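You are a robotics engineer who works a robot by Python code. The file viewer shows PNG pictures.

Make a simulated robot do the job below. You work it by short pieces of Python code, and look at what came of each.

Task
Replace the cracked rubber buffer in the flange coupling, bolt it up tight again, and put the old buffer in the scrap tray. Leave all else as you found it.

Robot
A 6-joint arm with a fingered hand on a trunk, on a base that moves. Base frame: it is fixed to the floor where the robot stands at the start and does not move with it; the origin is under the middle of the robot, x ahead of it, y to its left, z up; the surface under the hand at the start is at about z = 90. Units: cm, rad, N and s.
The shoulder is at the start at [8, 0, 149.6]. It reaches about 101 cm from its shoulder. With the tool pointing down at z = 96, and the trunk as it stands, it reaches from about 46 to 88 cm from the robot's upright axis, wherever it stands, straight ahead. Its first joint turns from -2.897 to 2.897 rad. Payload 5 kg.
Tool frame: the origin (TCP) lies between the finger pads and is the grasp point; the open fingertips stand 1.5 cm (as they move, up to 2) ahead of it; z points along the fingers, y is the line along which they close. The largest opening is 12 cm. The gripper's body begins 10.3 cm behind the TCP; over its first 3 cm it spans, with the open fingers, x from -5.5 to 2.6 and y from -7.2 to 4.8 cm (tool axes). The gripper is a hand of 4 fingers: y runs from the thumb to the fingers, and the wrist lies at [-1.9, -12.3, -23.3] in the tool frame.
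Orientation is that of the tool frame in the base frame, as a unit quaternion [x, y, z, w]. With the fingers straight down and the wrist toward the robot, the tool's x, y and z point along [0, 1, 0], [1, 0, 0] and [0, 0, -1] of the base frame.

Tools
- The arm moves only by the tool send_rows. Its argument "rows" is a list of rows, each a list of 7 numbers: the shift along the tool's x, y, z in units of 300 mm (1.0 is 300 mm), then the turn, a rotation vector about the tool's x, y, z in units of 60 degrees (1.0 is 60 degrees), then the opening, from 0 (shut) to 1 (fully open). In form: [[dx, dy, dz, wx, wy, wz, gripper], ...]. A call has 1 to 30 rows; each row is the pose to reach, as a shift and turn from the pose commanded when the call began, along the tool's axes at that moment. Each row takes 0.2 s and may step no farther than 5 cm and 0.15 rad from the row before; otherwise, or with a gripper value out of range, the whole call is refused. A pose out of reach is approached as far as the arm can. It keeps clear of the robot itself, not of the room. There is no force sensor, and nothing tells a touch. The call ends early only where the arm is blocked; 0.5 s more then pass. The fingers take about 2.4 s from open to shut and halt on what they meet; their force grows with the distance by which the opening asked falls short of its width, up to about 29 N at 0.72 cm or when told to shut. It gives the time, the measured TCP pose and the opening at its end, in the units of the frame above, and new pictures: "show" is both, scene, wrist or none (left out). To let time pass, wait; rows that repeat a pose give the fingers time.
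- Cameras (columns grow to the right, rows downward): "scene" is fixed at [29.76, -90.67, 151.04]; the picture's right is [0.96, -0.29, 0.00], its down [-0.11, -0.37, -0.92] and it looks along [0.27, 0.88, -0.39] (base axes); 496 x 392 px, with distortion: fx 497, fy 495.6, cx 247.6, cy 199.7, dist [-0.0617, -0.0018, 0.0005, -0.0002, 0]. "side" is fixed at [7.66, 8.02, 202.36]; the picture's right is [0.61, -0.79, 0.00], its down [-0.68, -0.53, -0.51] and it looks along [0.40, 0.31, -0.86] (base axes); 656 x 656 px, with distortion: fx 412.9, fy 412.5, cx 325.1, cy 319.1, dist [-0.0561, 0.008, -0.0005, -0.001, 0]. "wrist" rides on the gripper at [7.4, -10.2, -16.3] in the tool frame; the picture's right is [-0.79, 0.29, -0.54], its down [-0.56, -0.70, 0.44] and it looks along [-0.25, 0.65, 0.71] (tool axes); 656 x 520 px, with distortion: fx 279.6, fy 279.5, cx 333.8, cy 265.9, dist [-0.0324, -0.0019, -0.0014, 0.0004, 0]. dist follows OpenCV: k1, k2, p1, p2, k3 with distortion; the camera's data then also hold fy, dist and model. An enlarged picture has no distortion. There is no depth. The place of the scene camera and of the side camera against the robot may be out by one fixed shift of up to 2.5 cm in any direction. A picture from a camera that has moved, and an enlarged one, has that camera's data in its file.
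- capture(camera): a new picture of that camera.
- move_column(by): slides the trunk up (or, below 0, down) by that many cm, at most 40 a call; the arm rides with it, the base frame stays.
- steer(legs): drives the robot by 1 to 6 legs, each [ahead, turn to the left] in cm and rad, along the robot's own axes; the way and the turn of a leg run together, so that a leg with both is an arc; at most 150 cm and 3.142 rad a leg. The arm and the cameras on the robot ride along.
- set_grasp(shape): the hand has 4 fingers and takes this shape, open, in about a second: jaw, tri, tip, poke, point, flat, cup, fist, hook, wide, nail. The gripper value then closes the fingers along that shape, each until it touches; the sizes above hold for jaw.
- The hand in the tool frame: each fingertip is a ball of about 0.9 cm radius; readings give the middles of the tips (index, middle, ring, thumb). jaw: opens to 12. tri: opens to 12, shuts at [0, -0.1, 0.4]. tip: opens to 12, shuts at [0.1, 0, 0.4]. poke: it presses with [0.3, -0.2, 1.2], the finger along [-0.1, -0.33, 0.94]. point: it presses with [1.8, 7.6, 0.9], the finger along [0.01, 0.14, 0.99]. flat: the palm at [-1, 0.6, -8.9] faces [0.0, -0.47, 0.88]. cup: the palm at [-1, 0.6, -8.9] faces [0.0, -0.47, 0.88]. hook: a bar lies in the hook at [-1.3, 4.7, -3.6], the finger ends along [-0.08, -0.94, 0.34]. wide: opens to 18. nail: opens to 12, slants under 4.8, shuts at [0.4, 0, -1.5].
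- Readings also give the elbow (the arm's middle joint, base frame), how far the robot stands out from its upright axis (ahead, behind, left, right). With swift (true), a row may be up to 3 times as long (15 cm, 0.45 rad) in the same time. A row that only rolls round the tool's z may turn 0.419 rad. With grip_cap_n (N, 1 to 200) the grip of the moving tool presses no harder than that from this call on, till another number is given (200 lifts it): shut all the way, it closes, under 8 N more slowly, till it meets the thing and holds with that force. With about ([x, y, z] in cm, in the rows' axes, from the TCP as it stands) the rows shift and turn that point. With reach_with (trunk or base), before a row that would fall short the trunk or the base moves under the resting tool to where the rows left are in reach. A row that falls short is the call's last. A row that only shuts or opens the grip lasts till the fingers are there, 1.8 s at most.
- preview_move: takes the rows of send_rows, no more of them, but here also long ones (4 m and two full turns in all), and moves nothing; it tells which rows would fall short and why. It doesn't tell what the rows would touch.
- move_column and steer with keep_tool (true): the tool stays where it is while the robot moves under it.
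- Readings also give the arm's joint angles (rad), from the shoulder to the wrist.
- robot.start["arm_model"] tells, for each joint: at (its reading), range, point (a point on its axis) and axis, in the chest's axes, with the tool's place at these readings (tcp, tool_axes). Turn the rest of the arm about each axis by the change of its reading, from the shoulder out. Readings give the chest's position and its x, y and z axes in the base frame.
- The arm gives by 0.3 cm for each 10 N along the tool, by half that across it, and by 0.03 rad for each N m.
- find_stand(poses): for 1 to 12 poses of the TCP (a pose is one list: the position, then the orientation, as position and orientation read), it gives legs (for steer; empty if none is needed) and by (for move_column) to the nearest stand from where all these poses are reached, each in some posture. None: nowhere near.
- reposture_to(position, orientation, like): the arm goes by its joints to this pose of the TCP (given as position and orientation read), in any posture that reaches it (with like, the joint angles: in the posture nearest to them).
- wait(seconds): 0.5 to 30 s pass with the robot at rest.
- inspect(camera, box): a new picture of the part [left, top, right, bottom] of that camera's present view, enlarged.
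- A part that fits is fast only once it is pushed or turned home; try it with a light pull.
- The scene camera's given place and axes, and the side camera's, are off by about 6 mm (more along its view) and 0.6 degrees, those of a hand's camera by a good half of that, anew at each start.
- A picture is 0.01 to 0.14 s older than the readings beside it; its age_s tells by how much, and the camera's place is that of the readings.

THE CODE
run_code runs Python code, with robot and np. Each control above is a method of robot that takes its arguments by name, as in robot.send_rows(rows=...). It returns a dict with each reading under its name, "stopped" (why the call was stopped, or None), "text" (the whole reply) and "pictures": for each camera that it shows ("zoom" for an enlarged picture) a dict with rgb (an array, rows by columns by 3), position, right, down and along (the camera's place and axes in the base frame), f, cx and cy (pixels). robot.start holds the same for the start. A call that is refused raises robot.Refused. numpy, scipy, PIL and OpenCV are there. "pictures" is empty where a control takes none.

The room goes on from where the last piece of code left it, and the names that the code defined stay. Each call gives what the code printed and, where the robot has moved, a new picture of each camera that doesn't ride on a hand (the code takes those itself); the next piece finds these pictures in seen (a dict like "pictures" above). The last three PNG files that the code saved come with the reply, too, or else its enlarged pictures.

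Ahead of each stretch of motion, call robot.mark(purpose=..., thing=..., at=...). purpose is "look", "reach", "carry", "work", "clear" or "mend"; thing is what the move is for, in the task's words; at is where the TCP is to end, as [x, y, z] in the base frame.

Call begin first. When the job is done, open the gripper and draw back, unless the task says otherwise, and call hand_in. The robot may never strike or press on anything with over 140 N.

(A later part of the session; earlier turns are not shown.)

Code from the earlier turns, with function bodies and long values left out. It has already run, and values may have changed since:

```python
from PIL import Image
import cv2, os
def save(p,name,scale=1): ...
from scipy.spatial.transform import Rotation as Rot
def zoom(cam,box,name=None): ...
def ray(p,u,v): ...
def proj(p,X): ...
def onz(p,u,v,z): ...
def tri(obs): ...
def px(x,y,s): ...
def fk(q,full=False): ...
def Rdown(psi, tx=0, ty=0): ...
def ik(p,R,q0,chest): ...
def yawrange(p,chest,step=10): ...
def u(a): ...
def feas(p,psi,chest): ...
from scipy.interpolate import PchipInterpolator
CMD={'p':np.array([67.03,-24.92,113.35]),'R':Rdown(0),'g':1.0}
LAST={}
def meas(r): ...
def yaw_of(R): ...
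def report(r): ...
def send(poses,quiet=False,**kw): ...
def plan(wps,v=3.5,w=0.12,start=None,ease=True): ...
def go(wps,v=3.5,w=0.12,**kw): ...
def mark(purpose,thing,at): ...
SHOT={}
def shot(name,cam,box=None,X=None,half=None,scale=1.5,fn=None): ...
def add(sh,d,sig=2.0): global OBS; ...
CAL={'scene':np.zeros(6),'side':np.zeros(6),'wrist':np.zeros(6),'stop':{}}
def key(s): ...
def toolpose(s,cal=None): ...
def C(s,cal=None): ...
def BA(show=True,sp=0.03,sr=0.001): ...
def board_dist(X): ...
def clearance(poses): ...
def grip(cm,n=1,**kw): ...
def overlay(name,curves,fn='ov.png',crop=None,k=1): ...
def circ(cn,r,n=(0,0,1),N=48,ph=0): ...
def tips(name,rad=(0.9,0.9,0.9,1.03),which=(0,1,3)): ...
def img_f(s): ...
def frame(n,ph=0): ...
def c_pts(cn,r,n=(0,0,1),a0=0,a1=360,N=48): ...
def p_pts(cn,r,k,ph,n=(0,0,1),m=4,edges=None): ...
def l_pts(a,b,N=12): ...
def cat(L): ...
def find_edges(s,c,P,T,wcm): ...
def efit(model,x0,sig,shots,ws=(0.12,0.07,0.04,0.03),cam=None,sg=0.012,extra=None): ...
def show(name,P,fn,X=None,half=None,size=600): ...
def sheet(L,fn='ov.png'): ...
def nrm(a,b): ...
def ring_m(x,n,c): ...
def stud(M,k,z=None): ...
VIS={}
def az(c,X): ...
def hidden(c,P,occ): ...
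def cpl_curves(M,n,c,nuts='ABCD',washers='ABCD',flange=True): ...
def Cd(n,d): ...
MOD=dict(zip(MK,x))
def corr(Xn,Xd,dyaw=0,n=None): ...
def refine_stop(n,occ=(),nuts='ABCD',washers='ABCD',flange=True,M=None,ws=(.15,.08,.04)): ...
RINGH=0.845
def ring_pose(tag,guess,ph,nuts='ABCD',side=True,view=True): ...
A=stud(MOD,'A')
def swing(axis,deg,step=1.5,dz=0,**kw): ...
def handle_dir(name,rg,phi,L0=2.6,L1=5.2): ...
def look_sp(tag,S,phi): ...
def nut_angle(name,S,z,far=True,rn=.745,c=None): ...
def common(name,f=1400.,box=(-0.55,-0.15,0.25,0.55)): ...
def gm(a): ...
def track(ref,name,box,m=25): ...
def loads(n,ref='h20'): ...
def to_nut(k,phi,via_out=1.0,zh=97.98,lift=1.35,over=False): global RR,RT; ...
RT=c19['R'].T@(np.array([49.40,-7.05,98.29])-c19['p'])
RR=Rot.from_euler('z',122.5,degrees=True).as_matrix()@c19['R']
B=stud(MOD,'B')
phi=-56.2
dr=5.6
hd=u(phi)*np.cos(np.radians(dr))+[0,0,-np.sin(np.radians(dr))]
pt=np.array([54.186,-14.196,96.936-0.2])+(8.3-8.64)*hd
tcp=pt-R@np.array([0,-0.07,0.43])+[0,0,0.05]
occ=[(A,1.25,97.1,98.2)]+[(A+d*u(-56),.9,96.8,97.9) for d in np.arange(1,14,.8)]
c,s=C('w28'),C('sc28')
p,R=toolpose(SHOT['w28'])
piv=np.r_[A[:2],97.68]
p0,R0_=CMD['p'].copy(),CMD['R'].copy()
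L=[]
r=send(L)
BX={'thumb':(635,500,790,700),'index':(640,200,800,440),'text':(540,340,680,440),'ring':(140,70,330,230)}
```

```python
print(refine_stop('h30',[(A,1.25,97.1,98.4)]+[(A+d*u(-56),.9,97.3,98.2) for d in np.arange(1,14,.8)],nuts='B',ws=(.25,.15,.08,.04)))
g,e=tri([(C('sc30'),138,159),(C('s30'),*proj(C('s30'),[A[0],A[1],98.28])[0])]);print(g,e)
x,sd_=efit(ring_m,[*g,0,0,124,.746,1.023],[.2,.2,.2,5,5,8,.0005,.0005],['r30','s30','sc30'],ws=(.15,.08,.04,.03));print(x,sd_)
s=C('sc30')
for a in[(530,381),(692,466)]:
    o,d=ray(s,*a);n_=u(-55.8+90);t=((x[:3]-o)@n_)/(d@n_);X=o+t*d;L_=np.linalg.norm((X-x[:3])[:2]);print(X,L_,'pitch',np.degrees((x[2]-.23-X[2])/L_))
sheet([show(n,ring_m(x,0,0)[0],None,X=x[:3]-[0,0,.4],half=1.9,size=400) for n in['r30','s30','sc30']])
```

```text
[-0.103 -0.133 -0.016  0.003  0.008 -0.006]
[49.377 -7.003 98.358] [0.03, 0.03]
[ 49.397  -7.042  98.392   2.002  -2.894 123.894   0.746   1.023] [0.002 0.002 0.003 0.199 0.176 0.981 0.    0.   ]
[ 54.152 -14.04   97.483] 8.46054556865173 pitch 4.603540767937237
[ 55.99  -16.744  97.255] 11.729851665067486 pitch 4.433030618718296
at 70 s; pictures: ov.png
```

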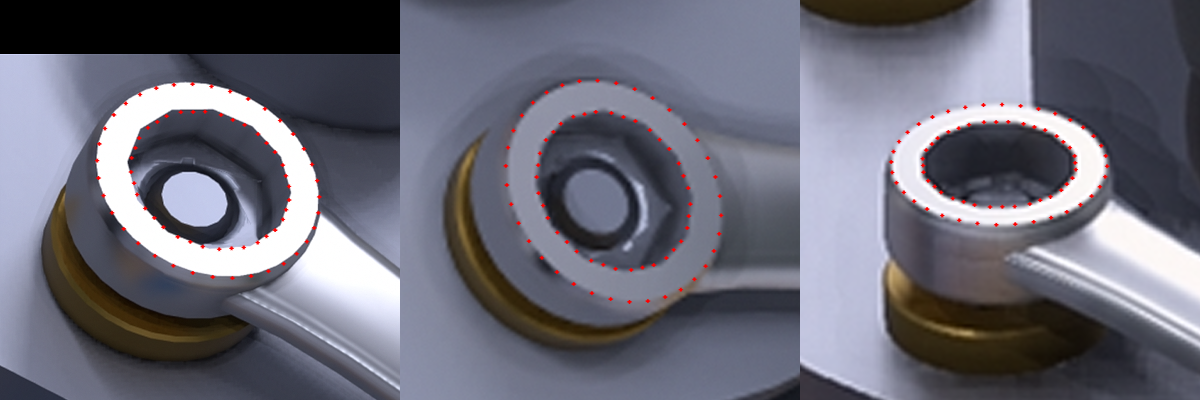

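```python
Xn=np.array([49.397,-7.042,98.392])
p,R=corr(Xn,[A[0],A[1],99.15],0,nrm(2.2,-3.2))
mark('clear','spanner',p)
r=go([(p,R,None)],v=.3)
shot('h31','wrist',X=A+5.5*u(phi),half=7.5,fn='t');loads('h31','h30')
shot('sc31','scene',X=A+7*u(phi)+[0,0,1],half=8,scale=2,fn='b');shot('s31','side',X=A+2*u(phi),half=4.5,fn='t');os.remove('t.png')
```

```text
t 71.0 p [ 53.99 -14.    99.15] dp [-0.067 -0.095 -0.177] drot(deg,base) [ 0.1   0.09 -0.21] yaw 33.7 grip 0.87 STOP: None
h31 {'thumb': (-0.0, -0.2), 'index': (0.1, -0.2), 'text': (-0.6, -0.8), 'ring': (0.3, -1.4)}
at 71 s; pictures: scene, side, b.png
```

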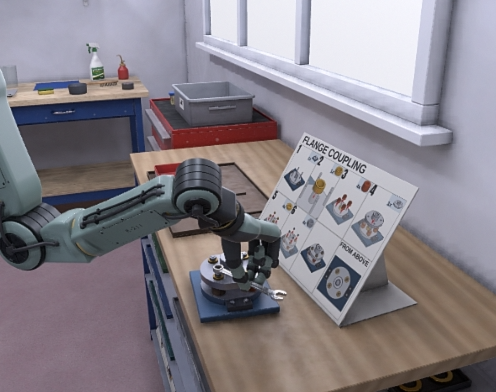

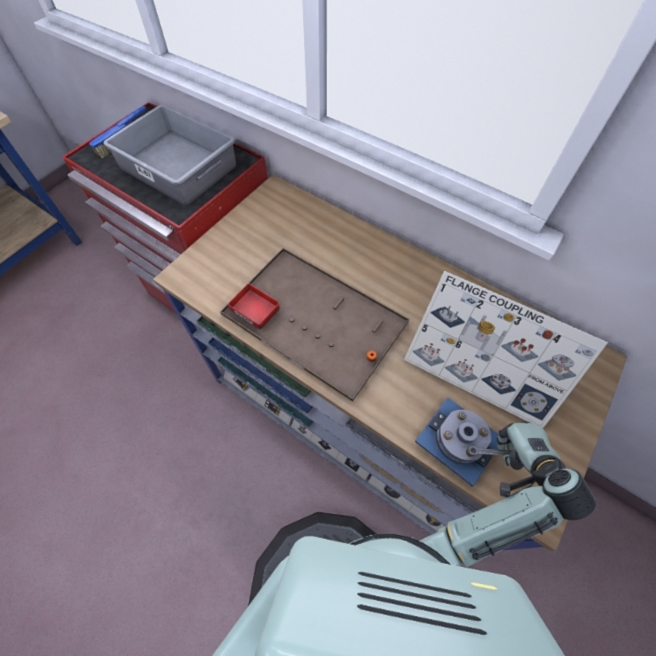

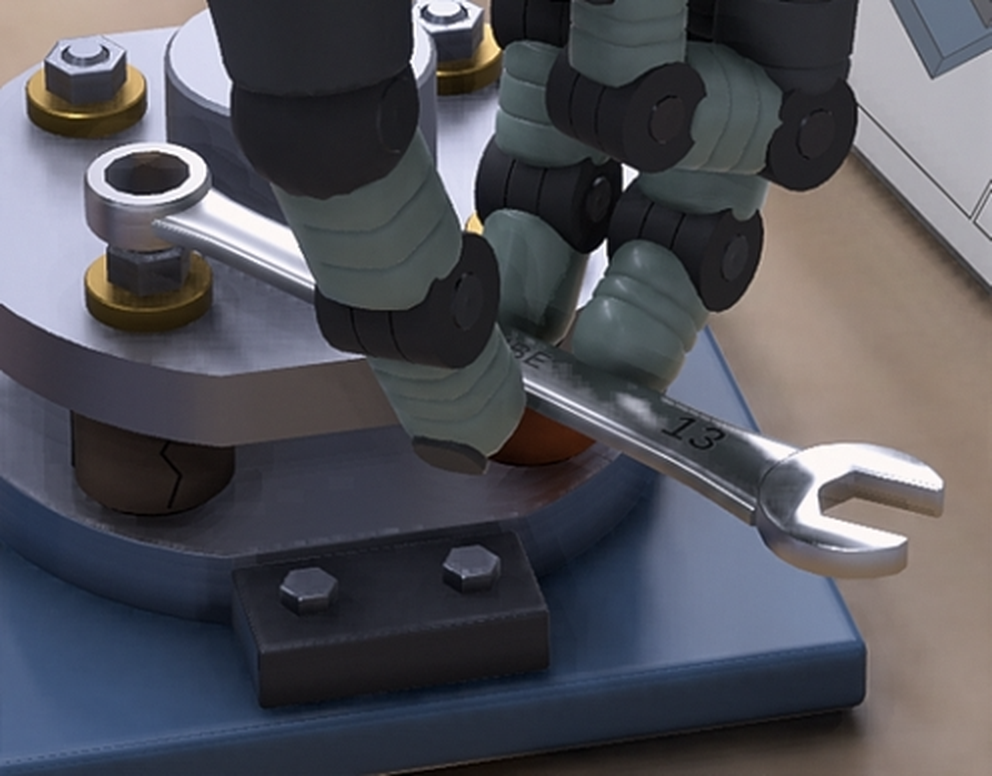

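```python
shot('r31','wrist',X=A+[0,0,.8],half=2.4,fn='t');shot('w31','wrist',X=[51.5,-5.5,97.5],half=7.5,fn='t');os.remove('t.png')
print(refine_stop('w31',[(A,1.25,98.2,99.2)]+[(A+d*u(-56),.9,98.3,99) for d in np.arange(1,14,.8)],nuts='BCD',ws=(.25,.15,.08,.04)))
x,sd_=efit(ring_m,[A[0],A[1],99.1,0,0,124,.746,1.023],[.2,.2,.2,5,5,8,.0005,.0005],['s31','sc31'],ws=(.15,.08,.04,.03));print(x)
x2,sd_=efit(ring_m,x,[.2,.2,.2,5,5,8,.0005,.0005],['r31'],ws=(.1,.06,.03));print(x2)
h=handle_dir('s31',x[:3],-56);print(h)
s=C('sc31')
for a in[(535,361),(695,432)]:
    o,d=ray(s,*a);n_=u(h[0]+90);t=((x[:3]-o)@n_)/(d@n_);X=o+t*d;L_=np.linalg.norm((X-x[:3])[:2]);print('pitch',np.degrees((x[2]-.23-X[2])/L_))
sheet([show(n,ring_m(x,0,0)[0],None,X=x[:3]-[0,0,.4],half=1.9,size=400) for n in['r31','s31','sc31']]+[show('w31',cpl_curves(MOD,'w31',C('w31'),'BCD')[0],None,size=400)])
```

```text
[-0.016  0.001 -0.201  0.006  0.    -0.   ]
[ 49.391  -7.026  99.213  -0.235   0.395 123.57    0.746   1.023]
[ 49.412  -7.017  99.165  -0.62    0.076 123.39    0.746   1.022]
[-57.084   0.662]
pitch -0.27079024600664964
pitch -0.42734601561832514
at 71 s; pictures: ov.png
```

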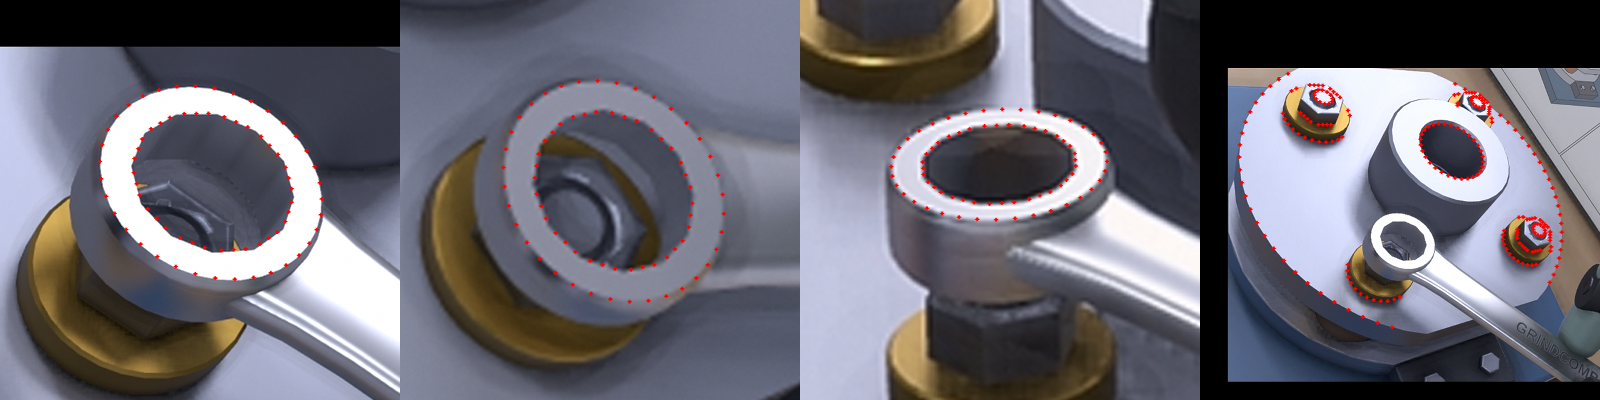

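```python
def setref(x,phi):
    global RT,RR
    RT=CMD['R'].T@(x[:3]-CMD['p']);RR=Rot.from_euler('z',-phi,degrees=True).as_matrix()@CMD['R']
def to_nut(k,phi,via_out=1.0,zh=98.0,over=False):
    S=stud(MOD,k);cur=CMD['p']+CMD['R']@RT;o=np.array([MOD['cx'],MOD['cy'],0])
    Rn=Rot.from_euler('z',phi,degrees=True).as_matrix()@RR
    mid=(cur+S)/2;d=(mid-o)[:2];mid[:2]+=0 if over else via_out*d/np.linalg.norm(d);mid[2]=100.8 if over else 99.6
    end=np.r_[S[:2],zh+RINGH];L=[];R0_=CMD['R'];rv=Rot.from_matrix(Rn@R0_.T).as_rotvec();n=max(8,int(np.linalg.norm(rv)/.085)+2)
    if over: f=PchipInterpolator([0,.2,.5,.8,1],[cur,np.r_[cur[:2],100.6],mid,np.r_[S[:2],100.6],end]);n+=4
    else: f=PchipInterpolator([0,.45,.88,1],[cur,mid,np.r_[S[:2],99.3],end])
    for s in np.linspace(0,1,n+2)[1:]:
        e=s*s*(3-2*s)*.6+.4*s;Ri=Rot.from_rotvec(rv*min(1,e/.88)).as_matrix()@R0_;L.append((f(e)-Ri@RT,Ri,0))
    clearance(L[::3]+L[-1:]);mark('work','nut',L[-1][0])
    return send(L)
def ring_pose(tag,guess,ph,nuts='ABCD',use='r',view=True):
    g=np.array(guess);o=np.array([MOD['cx'],MOD['cy'],97.5])
    shot('w'+tag,'wrist',X=(o+g)/2,half=7.5,fn='t');shot('r'+tag,'wrist',X=g-[0,0,.5],half=2.4,fn='t');shot('s'+tag,'side',X=g,half=4,fn='t');shot('c'+tag,'scene',X=g,half=4,fn='t')
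    phi=yaw_of(CMD['R'])-90
    occ=[(g,1.25,g[2]-.9,g[2])]+[(g+d*u(phi),.9,g[2]-.7,g[2]-.2) for d in np.arange(1,12,.8)]
    d=refine_stop('w'+tag,occ,nuts=nuts,ws=(.3,.2,.12,.07,.04))
    # first guess of the ring from its place in the hand at the reference stop
    p,R=toolpose(SHOT['w'+tag]);g2=p+R@RTOOL
    x,_=efit(ring_m,[*g2,0,0,ph,.746,1.023],[.1,.1,.1,4,4,6,.0005,.0005],['r'+tag],ws=(.1,.06,.03))
    print('stop',d,'\nring(hand)',g2,'\nring(w)',x[:6])
    if use!='r':
        x,_=efit(ring_m,x,[.1,.1,.1,4,4,6,.0005,.0005],[k+tag for k in use],ws=(.08,.05,.03));print('ring',use,x[:6])
    if view: sheet([show('w'+tag,cpl_curves(MOD,'w'+tag,C('w'+tag),nuts)[0],None,size=380)]+[show(n+tag,ring_m(x,0,0)[0],None,X=x[:3]-[0,0,.4],half=1.9,size=380) for n in 'rsc'])
    os.remove('t.png')
    return x
setref(x,-56.5);p,R=toolpose(SHOT['w31']);RTOOL=R.T@(x2[:3]-p);print(RT,RTOOL)
r=to_nut('B',-123.4)
xr=ring_pose('32',np.r_[B[:2],98.0+RINGH],56.6,nuts='CD',use='rs');print('off',xr[:3]-B)
```

```text
[ 8.304 -0.04  -0.391] [ 8.316  0.08  -0.657]
clear wrist/hand/cam [32.324  8.865 26.024] ik err 0.0 q end [ 0.237 -0.051  0.     2.135 -0.257 -1.456  0.266]
t 74.4 p [ 51.41 -14.44  98.91] dp [-0.11  -0.024 -0.049] drot(deg,base) [-0.21 -0.01  0.08] yaw -32.9 grip 0.89 STOP: None
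stop [ 0.022 -0.217 -0.162  0.003 -0.005 -0.001] 
ring(hand) [56.036 -7.703 98.921] 
ring(w) [56.037 -7.677 98.806  0.663  0.274 56.101]
ring rs [56.06  -7.682 98.78   0.669  0.548 56.431]
off [ 0.043 -0.257  0.831]
at 74 s; pictures: scene, side, ov.png
```

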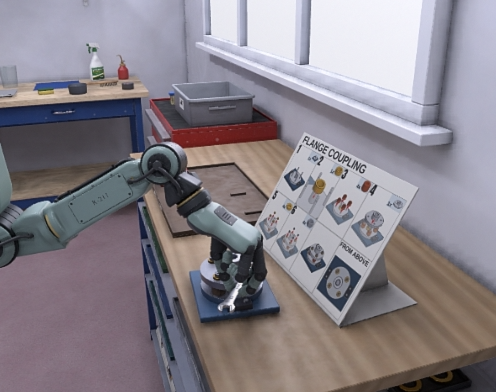

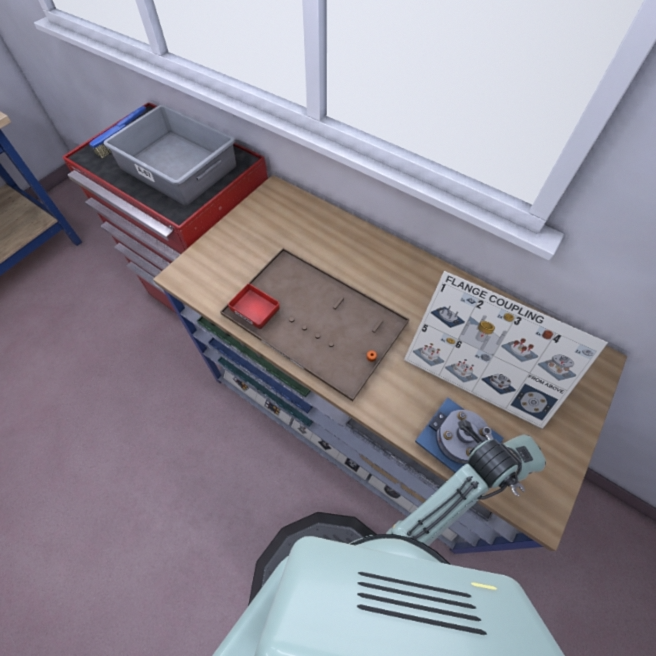

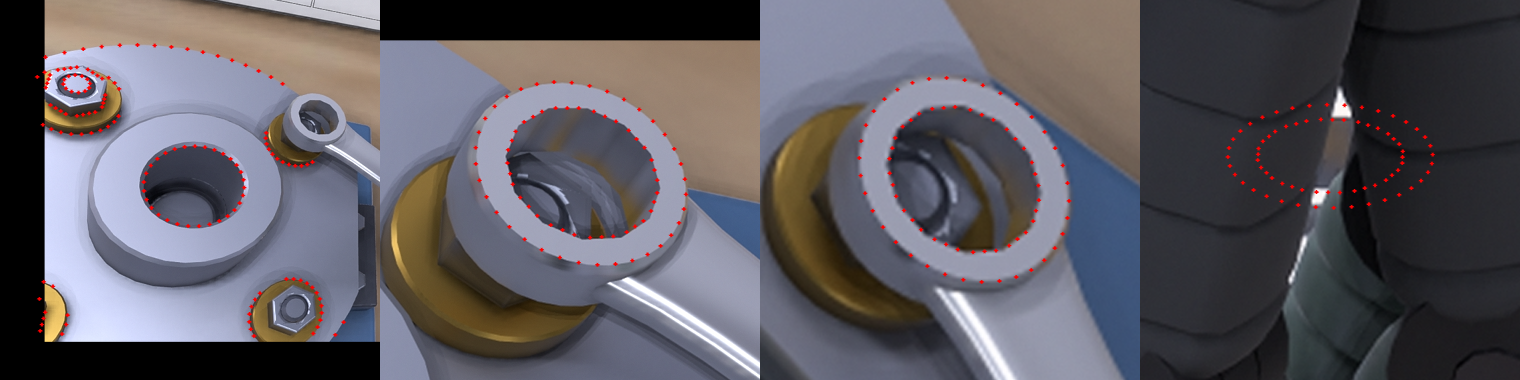

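```python
def seat(k,xr,ang,tag,nuts,use='rs',ztop=98.05):
    """centre the ring over nut k (corners at ang) and slide it on"""
    S=stud(MOD,k)
    for i in range(3):
        off=xr[:2]-S[:2];da=(ang-xr[5]+15)%30-15
        if np.linalg.norm(off)<0.04 and abs(da)<1.5: break
        p,R=corr(xr[:3],[S[0],S[1],max(98.73,min(xr[2],98.76))],da if abs(da)>.8 else 0,nrm(xr[3],xr[4]) if np.hypot(xr[3],xr[4])>1.5 else None)
        mark('work','nut',p);go([(p,R,None)],v=.2,quiet=True)
        xr=ring_pose(tag+'abc'[i],[S[0],S[1],98.75],xr[5]+da,nuts=nuts,use=use,view=False);print('off',xr[:3]-S)
    else: raise RuntimeError('not centred')
    shot('h'+tag,'wrist',X=xr[:3]+5.5*u(yaw_of(CMD['R'])-90),half=7.5,fn='t')
    p=CMD['p']+np.r_[(S[:2]-xr[:2])*.7,ztop-xr[2]];mark('work','nut',p)
    go([(p,None,None)],v=.16)
    xr=ring_pose(tag+'d',[S[0],S[1],ztop],xr[5],nuts=nuts,use=use);print('off',xr[:3]-S)
    shot('h'+tag+'d','wrist',X=xr[:3]+5.5*u(yaw_of(CMD['R'])-90),half=7.5,fn='t');loads('h'+tag+'d','h'+tag);os.remove('t.png')
    return xr
xr=seat('B',xr,56.6,'33','CD')
```

```text
stop [ 0.063 -0.114 -0.042  0.003 -0.006 -0.   ] 
ring(hand) [56.151 -7.285 99.072] 
ring(w) [56.16  -7.303 99.067  2.289  0.431 56.837]
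ring rs [56.191 -7.284 99.063  4.061  0.046 60.597]
off [0.174 0.14  1.114]
stop [-0.006 -0.251 -0.137  0.    -0.003  0.   ] 
ring(hand) [55.912 -7.578 98.658] 
ring(w) [55.903 -7.543 98.647 -4.275 -1.319 53.058]
ring rs [55.887 -7.522 98.682 -3.944 -1.27  52.375]
off [-0.13  -0.098  0.733]
stop [-0.096 -0.09  -0.267  0.003 -0.005 -0.   ] 
ring(hand) [55.967 -7.417 98.682] 
ring(w) [56.017 -7.469 98.662 -0.192  0.695 56.438]
ring rs [55.98  -7.445 98.721  0.296  0.798 56.355]
off [-0.037 -0.021  0.772]
Traceback (most recent call last):
  File "code55", line 18, in <module>
    xr=seat('B',xr,56.6,'33','CD')
  File "code55", line 11, in seat
    else: raise RuntimeError('not centred')
          ^^^^^^^^^^^^^^^^^^^^^^^^^^^^^^^^^
RuntimeError: not centred
at 78 s; pictures: scene, side, 284_zoom.png, 286_zoom.png, 288_zoom.png
```

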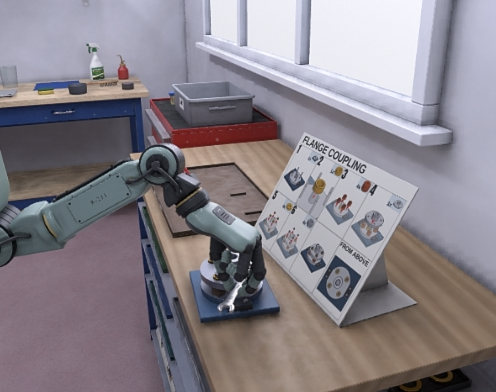

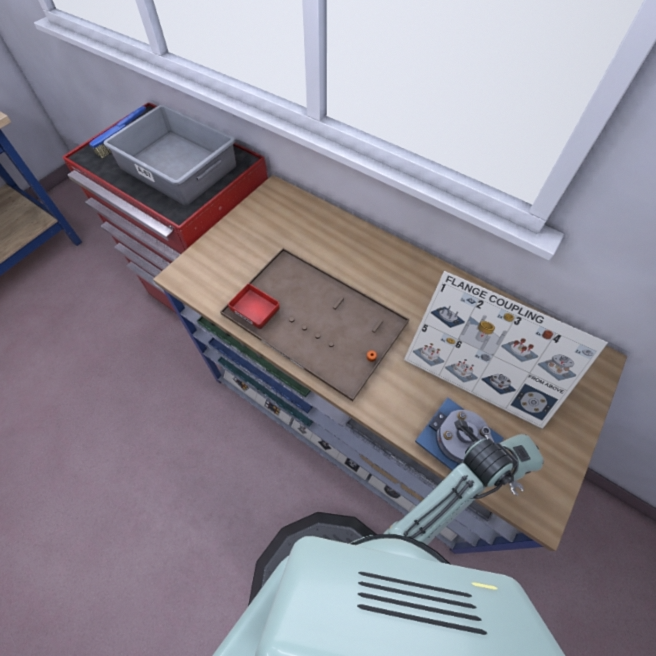

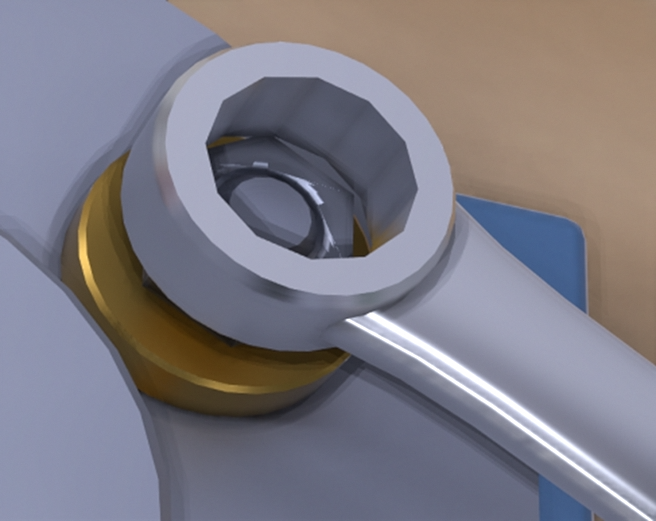

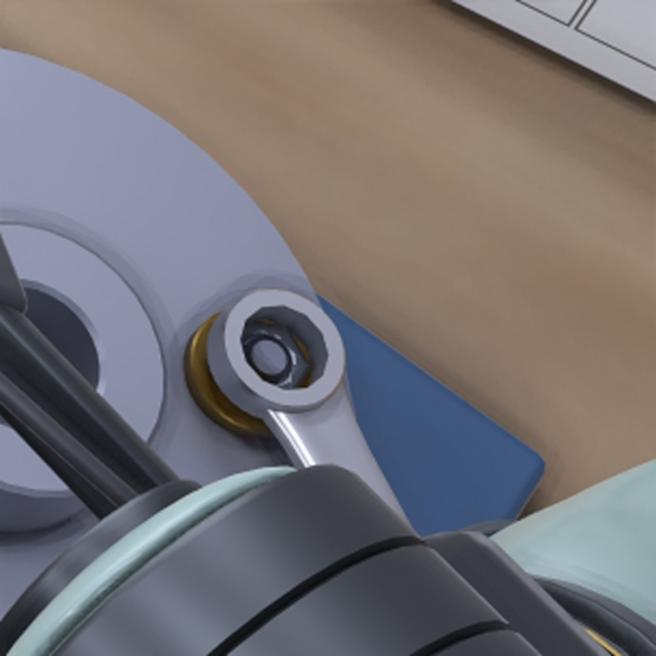

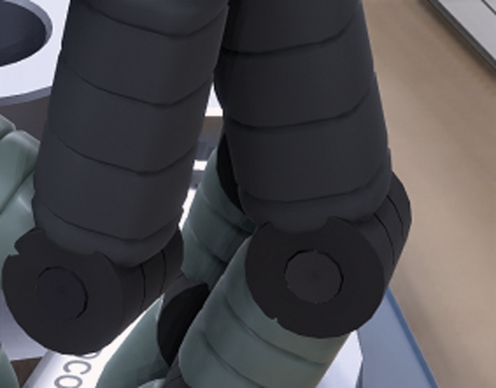

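```python
def gradimg(s):
    if 'gx' not in s:
        I=img_f(s);s['gx']=np.gradient(I,axis=1);s['gy']=np.gradient(I,axis=0)
    return s['gx'],s['gy']
def score(s,q,nq,cl=0.04):
    k=s['scale'];gx,gy=gradimg(s);x=(q[...,0]+.5)/k-.5;y=(q[...,1]+.5)/k-.5;H,W=gx.shape[:2]
    xi=np.clip(np.round(x).astype(int),0,W-1);yi=np.clip(np.round(y).astype(int),0,H-1)
    g=gx[yi,xi]*nq[:,0,None]+gy[yi,xi]*nq[:,1,None];gt=-gx[yi,xi]*nq[:,1,None]+gy[yi,xi]*nq[:,0,None]
    return np.clip(np.linalg.norm(g,axis=-1)-np.linalg.norm(gt,axis=-1),0,cl).mean(-1)/cl
def qn(c,P,T):
    q=proj(c,P);T=T/np.linalg.norm(T,axis=1)[:,None];t=proj(c,P+T*.01)-q;t/=np.linalg.norm(t,axis=1)[:,None];return q,np.c_[-t[:,1],t[:,0]]
def coarse(n,P,T,c=None,rad=.4):
    """best shift of the curves across the line of sight -> 3D shift, score"""
    s=SHOT[n];c=c or C(n);q,nq=qn(c,P,T);ppc=c['f']/((P-c['position'])@c['along']).mean()
    st=max(s['scale'],ppc*.015);g=np.arange(-rad*ppc,rad*ppc+st,st);D=np.stack(np.meshgrid(g,g),-1).reshape(-1,2)
    sc=score(s,q[None]+D[:,None],nq);i=sc.argmax()
    return (D[i,0]*c['right']+D[i,1]*c['down'])/ppc,round(float(sc[i]),2)
def fscore(n,P,T,c=None): return round(float(score(SHOT[n],*qn(c or C(n),P,T))),2)
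def refine_stop(n,occ=(),nuts='ABCD',washers='ABCD',flange=True,M=None,ws=(.1,.06,.04),curves=None):
    s=SHOT[n];M=M or MOD;k=key(s);p,R=meas(s['r'])
    CAL['stop'][k]=np.r_[(s['cmd']['p']-p)*.5+[0.0,-.03,-.1],Rot.from_matrix(s['cmd']['R']@R.T).as_rotvec()*.5]
    VIS.pop(n,None);c=C(n);VIS[n]={'az':{q:az(c,stud(M,q)) for q in 'ABCD'},'hz':az(c,np.array([M['cx'],M['cy'],0])),'occ':list(occ)}
    f=curves or (lambda x,n,c:cpl_curves(M,n,c,nuts,washers,flange))
    d,sc=coarse(n,*f(0,n,c),rad=.45);x0=CAL['stop'][k].copy();x0[:3]-=d
    x,sd_=efit(f,x0,[.08]*3+[.003]*3,[n],ws=ws,cam=lambda x,n:Cd(n,x))
    CAL['stop'][k]=x;s['score']=(sc,fscore(n,*f(0,n,C(n))));return x
def ring_pose(tag,guess,ph,nuts='ABCD',use='rs',view=True,new=True):
    g=np.array(guess);o=np.array([MOD['cx'],MOD['cy'],97.5])
    if new:
        shot('w'+tag,'wrist',X=(o+g)/2,half=7.5,fn='t');shot('r'+tag,'wrist',X=g-[0,0,.5],half=2.4,fn='t');shot('s'+tag,'side',X=g,half=4,fn='t');shot('c'+tag,'scene',X=g,half=4,fn='t');os.remove('t.png')
    phi=yaw_of(SHOT['w'+tag]['cmd']['R'])-90
    occ=[(g,1.25,g[2]-.9,g[2])]+[(g+d*u(phi),.9,g[2]-.7,g[2]-.2) for d in np.arange(1,12,.8)]
    d=refine_stop('w'+tag,occ,nuts=nuts)
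    p,R=toolpose(SHOT['w'+tag]);g2=p+R@RTOOL;x=np.r_[g2,0,0,ph,.746,1.023]
    dd,sc=coarse('r'+tag,*ring_m(x,0,0),rad=.3);x[:3]+=dd
    x,_=efit(ring_m,x,[.1,.1,.1,3,3,6,.0005,.0005],['r'+tag],ws=(.06,.04,.03))
    print('stop',d,SHOT['w'+tag]['score'],'\n ring(hand)',g2,' ring(w)',x[:6],fscore('r'+tag,*ring_m(x,0,0)))
    for k in use[1:]: print('  ',k,'wants shift',*coarse(k+tag,*ring_m(x,0,0),rad=.3))
    if use!='r':
        x,_=efit(ring_m,x,[.1,.1,.1,3,3,6,.0005,.0005],[k+tag for k in use],ws=(.06,.04,.03));print(' ring',use,x[:6],[fscore(k+tag,*ring_m(x,0,0)) for k in use])
    if view: sheet([show('w'+tag,cpl_curves(MOD,'w'+tag,C('w'+tag),nuts)[0],None,size=380)]+[show(n+tag,ring_m(x,0,0)[0],None,X=x[:3]-[0,0,.4],half=1.9,size=380) for n in 'rsc'])
    return x
for t_ in('33a','33c'): xr=ring_pose(t_,[B[0],B[1],98.75],56.6,nuts='CD',new=False,view=False);print('off',xr[:3]-B)
def hshot(tag):
    shot('h'+tag,'wrist',X=CMD['p']+CMD['R']@np.array([3.2,0,0]),half=7.5,fn='t');os.remove('t.png')
def slide_on(k,xr,tag,nuts,use='rs',ztop=98.05):
    S=stud(MOD,k);hshot(tag)
    p=CMD['p']+np.r_[(S[:2]-xr[:2])*.8,ztop-xr[2]];mark('work','nut',p)
    go([(p+[0,0,.55],None,None),(p,None,None)],v=.16)
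    xr=ring_pose(tag+'d',[S[0],S[1],ztop],xr[5],nuts=nuts,use=use);print('off',xr[:3]-S)
    hshot(tag+'d');loads('h'+tag+'d','h'+tag)
    return xr
assert np.linalg.norm(xr[:2]-B[:2])<0.07
xr=slide_on('B',xr,'34','CD')
```

```text
stop [ 0.057 -0.113 -0.03   0.002 -0.005 -0.001] (0.94, 0.95) 
 ring(hand) [56.146 -7.285 99.08 ]  ring(w) [56.018 -7.375 98.815  0.878 -0.114 56.224] 0.87
   s wants shift [ 0.011 -0.008  0.002] 1.0
 ring rs [56.069 -7.398 98.74   0.598  0.345 56.53 ] [0.84, 1.0]
off [0.052 0.027 0.792]
stop [-0.101 -0.089 -0.257  0.002 -0.005 -0.   ] (0.84, 0.96) 
 ring(hand) [55.964 -7.416 98.688]  ring(w) [56.013 -7.469 98.668 -0.167  0.711 56.435] 0.94
   s wants shift [-0.01   0.02   0.002] 1.0
 ring rs [55.978 -7.445 98.725  0.306  0.811 56.349] [0.91, 1.0]
off [-0.039 -0.02   0.777]
t 79.7 p [ 51.41 -14.3   98.19] dp [-0.086 -0.103  0.031] drot(deg,base) [ 0.22 -0.24 -0.17] yaw -32.9 grip 0.9 STOP: None
stop [ 0.057 -0.156 -0.046  0.002 -0.004  0.001] (0.76, 0.91) 
 ring(hand) [56.056 -7.489 98.212]  ring(w) [56.048 -7.444 98.064 -0.532  0.014 56.382] 0.96
   s wants shift [0.002 0.027 0.01 ] 0.99
 ring rs [56.034 -7.427 98.097  0.098  0.355 56.429] [0.88, 0.99]
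off [ 0.016 -0.003  0.149]
h34d {'thumb': (-0.1, -0.1), 'index': (0.0, -0.2), 'text': (0.7, -0.6), 'ring': (2.2, -2.3)}
at 80 s; pictures: scene, side, ov.png
```

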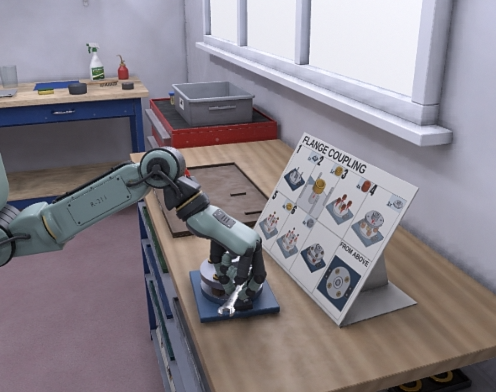

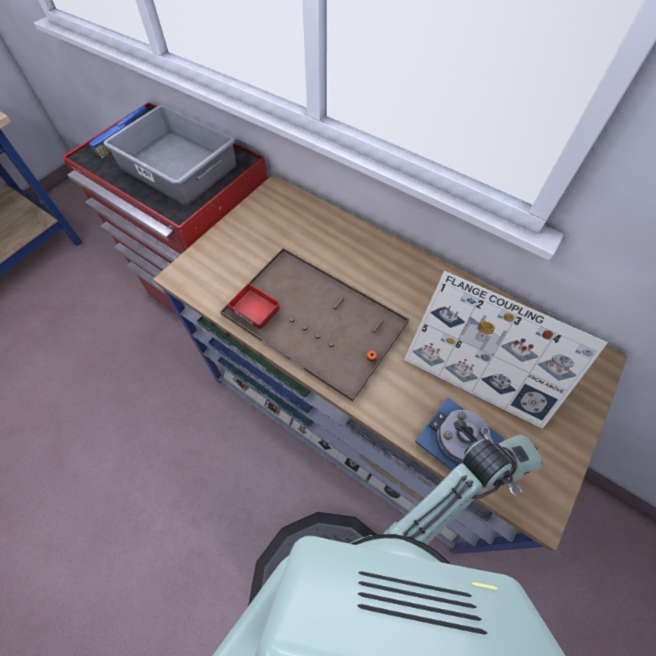

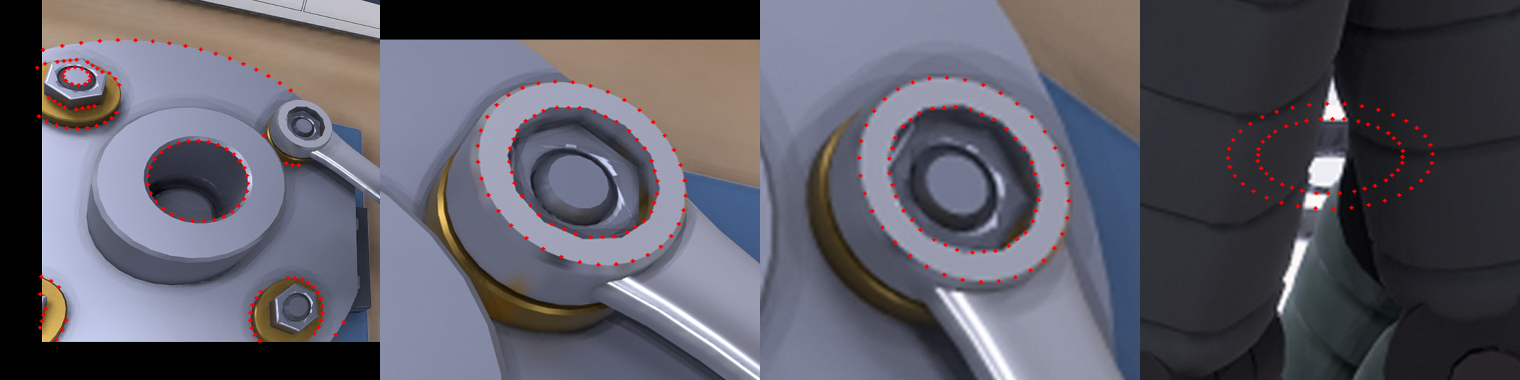

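```python
def perp(n,ref):
    out=[]
    for k in('text','ring','thumb'):
        d,q=track(ref,n,BX[k]);out.append('%s along %.1f across %.1f'%(k,d@[.84,.54],d@[-.54,.84]))
    print(n,' | '.join(out))
def swing2(S,deg,step=3,shift=(0,0,0),**kw):
    n=max(2,int(np.ceil(abs(deg)/step)));p0,R0_=CMD['p'].copy(),CMD['R'].copy();ax=np.r_[S[:2],0];L=[]
    for i in range(1,n+1):
        Rz=Rot.from_euler('z',deg*i/n,degrees=True).as_matrix();L.append((ax+np.array(shift)*i/n+Rz@(p0-ax),Rz@R0_,CMD['g']))
    mark('work','nut',L[-1][0]);return send(L,**kw)
def cmd_ring(): return CMD['p']+CMD['R']@RT
off0=cmd_ring()-B;off0[2]=0;print(off0)
tot=0
for i,(d,st) in enumerate(((7,1.5),(12,2.5),(13,3),(13,3),(21,3.5))):
    r=swing2(cmd_ring(),d,st,shift=-off0*d/66,quiet=True);tot+=d
    hshot('35_%d'%i);print(tot,end=' ');perp('h35_%d'%i,'h34')
report(r);look_sp('36',B,-57.5);print(nut_angle('s36',B,97.81))
```

```text
[-0.058  0.236  0.   ]
7 h35_0 text along 0.9 across -0.1 | ring along 1.0 across -1.1 | thumb along -0.2 across 0.1
19 h35_1 text along 0.8 across -1.1 | ring along 1.1 across -5.8 | thumb along -0.3 across -0.1
32 h35_2 text along 1.7 across 0.1 | ring along 1.7 across -2.7 | thumb along 0.6 across 0.3
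45 h35_3 text along 1.4 across 1.6 | ring along 1.2 across 2.3 | thumb along 0.8 across -0.0
66 h35_4 text along -1.1 across 1.1 | ring along -1.5 across -0.6 | thumb along -0.5 across 0.1
t 86.6 p [ 60.56 -14.43  98.11] dp [-0.044 -0.077 -0.049] drot(deg,base) [-0.   -0.15  0.12] yaw 33.4 grip 0.9 STOP: None
ring [ 56.062  -7.439  98.03    1.006  -0.037 123.476] handle dir -56.8 (0.57) hand-90 -56.7 [[1.13, 1.32, 0.4], [-1.06, 1.32, 0.53], [-3.28, -0.51, -7.78], [0.0, -1.4, 0.22]]
(58.0, 1.27)
at 87 s; pictures: scene, side, ov.png
```

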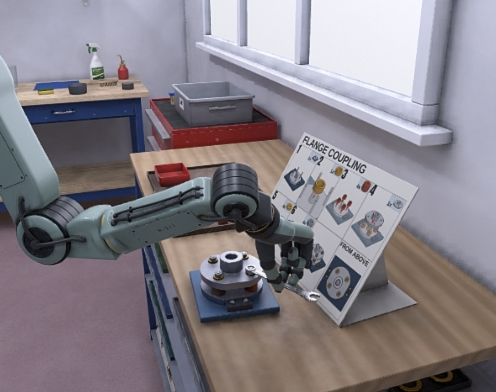

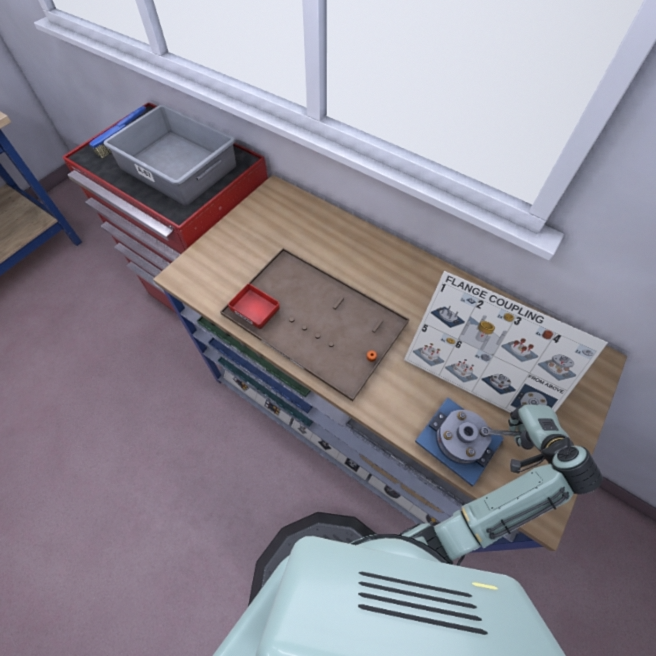

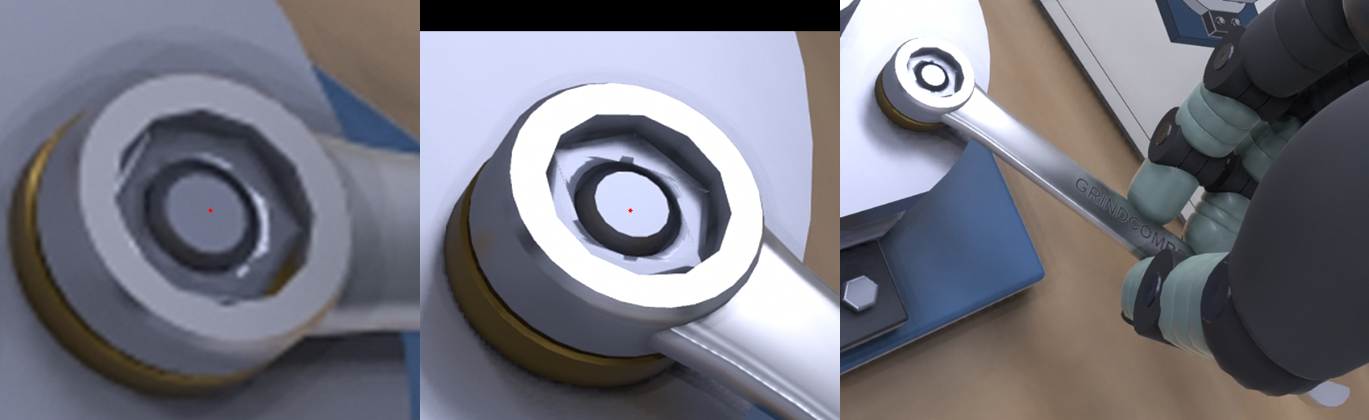

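```python
def lift_off(tag,ref,back):
    S=cmd_ring();p0,R0_=CMD['p'].copy(),CMD['R'].copy();ax=np.r_[S[:2],0];L=[]
    for a,z in((.6,0),(1,0),(1,.1),(1,.25),(1,.42)):
        Rz=Rot.from_euler('z',back*a,degrees=True).as_matrix();L.append((ax+Rz@(p0-ax)+[0,0,z],Rz@R0_,0))
    mark('clear','spanner',L[-1][0]+[0,0,.7]);send(L,quiet=True)
    hshot(tag);perp('h'+tag,ref);d,q=track(ref,'h'+tag,BX['ring'])
    if np.linalg.norm(d)>7 or q<0: raise RuntimeError('ring lags')
    go([(CMD['p']+[0,0,.7],None,None)],v=.3)
    hshot(tag+'b');perp('h'+tag+'b',ref);d,q=track(ref,'h'+tag+'b',BX['ring'])
    if np.linalg.norm(d)>9 or q<0: raise RuntimeError('ring lags')
lift_off('37','h34',-2.5)
Cc=stud(MOD,'C')
r=to_nut('C',-63.3,via_out=1.1)
xr=ring_pose('38',np.r_[Cc[:2],98.0+RINGH],56.7,nuts='D',use='rs');print('off',xr[:3]-Cc)
```

```text
h37 text along -0.6 across 5.9 | ring along -0.3 across 6.4 | thumb along -1.1 across 2.4
t 89.0 p [ 60.18 -14.63  99.23] dp [-0.117 -0.084 -0.049] drot(deg,base) [-0.04  0.01 -0.1 ] yaw 30.7 grip 0.86 STOP: None
h37b text along -0.3 across -0.7 | ring along 2.9 across -19.2 | thumb along -2.5 across 2.9
Traceback (most recent call last):
  File "code58", line 12, in <module>
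    lift_off('37','h34',-2.5)
    ~~~~~~~~^^^^^^^^^^^^^^^^^
  File "code58", line 11, in lift_off
    if np.linalg.norm(d)>9 or q<0: raise RuntimeError('ring lags')
                                   ^^^^^^^^^^^^^^^^^^^^^^^^^^^^^^^
RuntimeError: ring lags
at 89 s; pictures: scene, side, 328_zoom.png, 331_zoom.png
```

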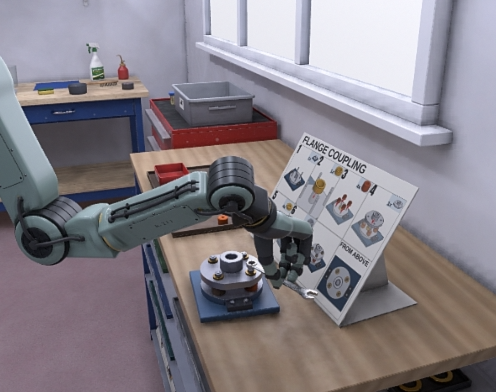

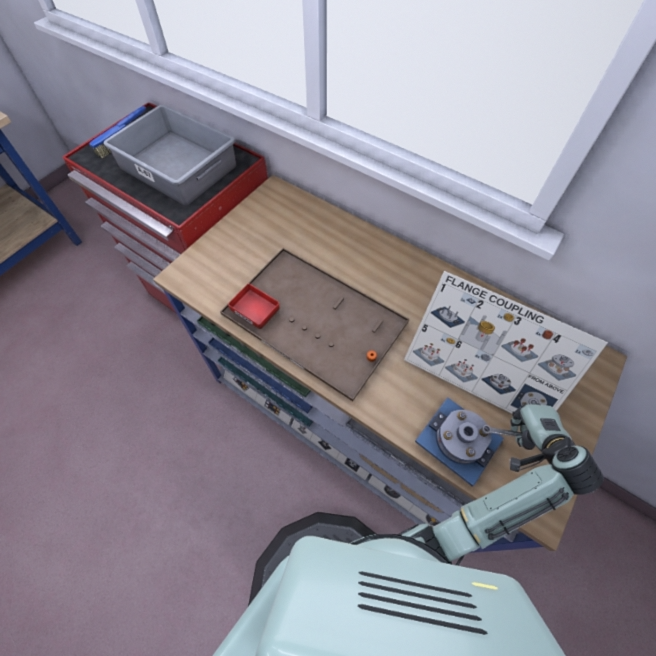

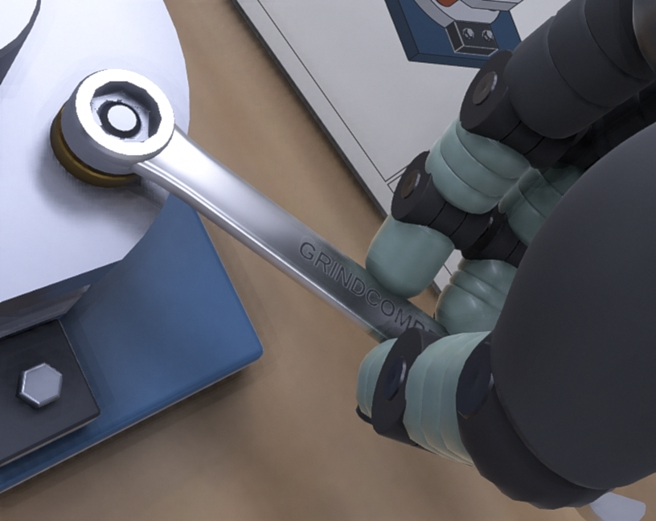

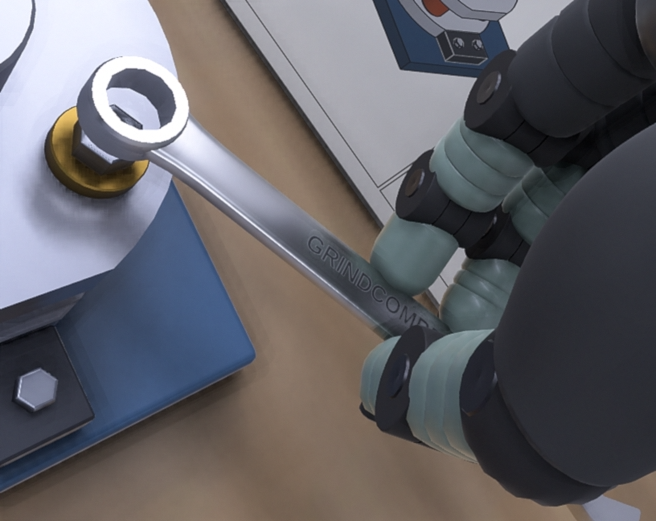

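```python
g=np.r_[B[:2],99.2]
shot('c38','scene',X=g,half=4,fn='t');shot('s38','side',X=g+2*u(-58),half=4.5,fn='t');shot('r38','wrist',X=g-[0,0,.4],half=2.4,fn='t');shot('w38','wrist',X=[54,-5.5,97.5],half=7.5,fn='t');os.remove('t.png')
print(refine_stop('w38',[(B,1.3,98.2,99.3)]+[(B+d*u(-58),.9,98.3,99) for d in np.arange(1,14,.8)],nuts='CD'),SHOT['w38']['score'])
sheet([show(n,g[None],None,X=g-[0,0,.4],half=1.9,size=450) for n in['r38','s38','c38']])
shot('sc38','scene',X=B+8*u(-58)+[0,0,1],half=8,scale=2,fn='b')
```

```text
[-0.114  0.02  -0.111  0.005  0.     0.001] (0.77, 0.94)
at 89 s; pictures: ov.png, b.png
```

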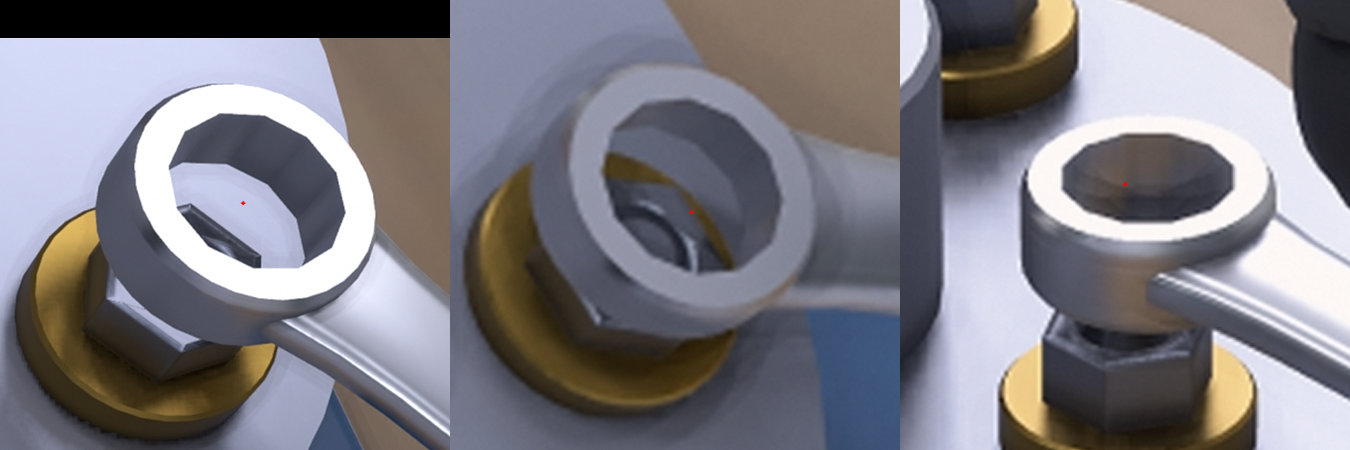

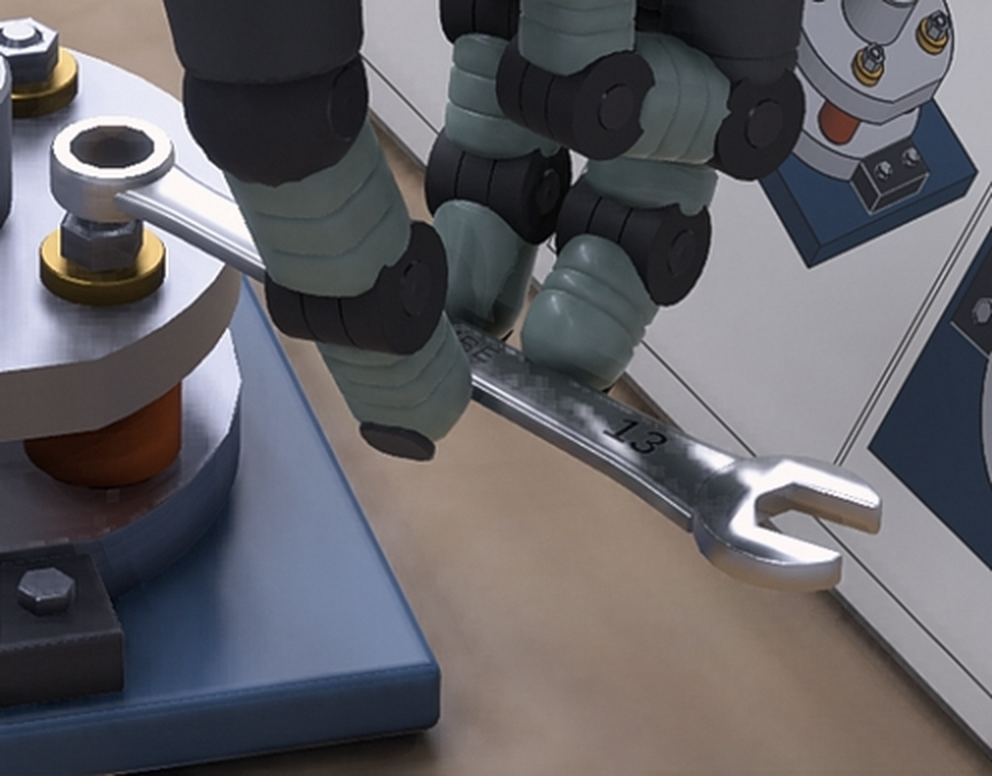

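```python
def ring3(tag,g,ph,use='rsc'):
    x=np.r_[g,0,0,ph,.746,1.023];obs=[]
    for k in use:
        d,sc=coarse(k+tag,*ring_m(x,0,0),rad=.5);obs.append((C(k+tag),*proj(C(k+tag),x[:3]+d)[0]))
    if len(use)>1 and 'c' in use: x[:3],e=tri(obs)
    else: x[:3]+=coarse(use[0]+tag,*ring_m(x,0,0),rad=.5)[0]
    x,_=efit(ring_m,x,[.15,.15,.15,6,6,6,.0005,.0005],[k+tag for k in use],ws=(.12,.07,.04,.03));print('ring',x[:6],[fscore(k+tag,*ring_m(x,0,0)) for k in use]);return x
x=ring3('38',g+[.15,0,.1],122)
sheet([show(n,ring_m(x,0,0)[0],None,X=x[:3]-[0,0,.4],half=1.9,size=400) for n in['r38','s38','c38']])
h=handle_dir('s38',x[:3],-58);print(h)
s=C('sc38')
for a in[(482,356),(636,437)]:
    o,d=ray(s,*a);n_=u(x[5]-90);t=((x[:3]-o)@n_)/(d@n_);X=o+t*d;L_=np.linalg.norm((X-x[:3])[:2]);print(X,'pitch',np.degrees((x[2]-.23-X[2])/L_))
p,R=toolpose(SHOT['w38']);print(R.T@(x[:3]-p),RTOOL,[(p+R@np.array(LAST['r']['fingertips'][i])).round(2) for i in(0,1,3)])
```

```text
ring [ 56.237  -7.337  99.171  -0.156  -0.684 118.181] [0.96, 0.95, 0.89]
[-61.159   0.573]
[ 60.27  -14.864  98.75 ] pitch 1.2805895357297425
[ 61.82  -17.757  98.701] pitch 1.1633648359126239
[ 8.182  0.431 -0.663] [ 8.316  0.08  -0.657] [array([ 60.66, -12.98,  98.69]), array([ 61.71, -15.04,  98.79]), array([ 58.74, -15.22,  98.63])]
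at 89 s; pictures: ov.png
```

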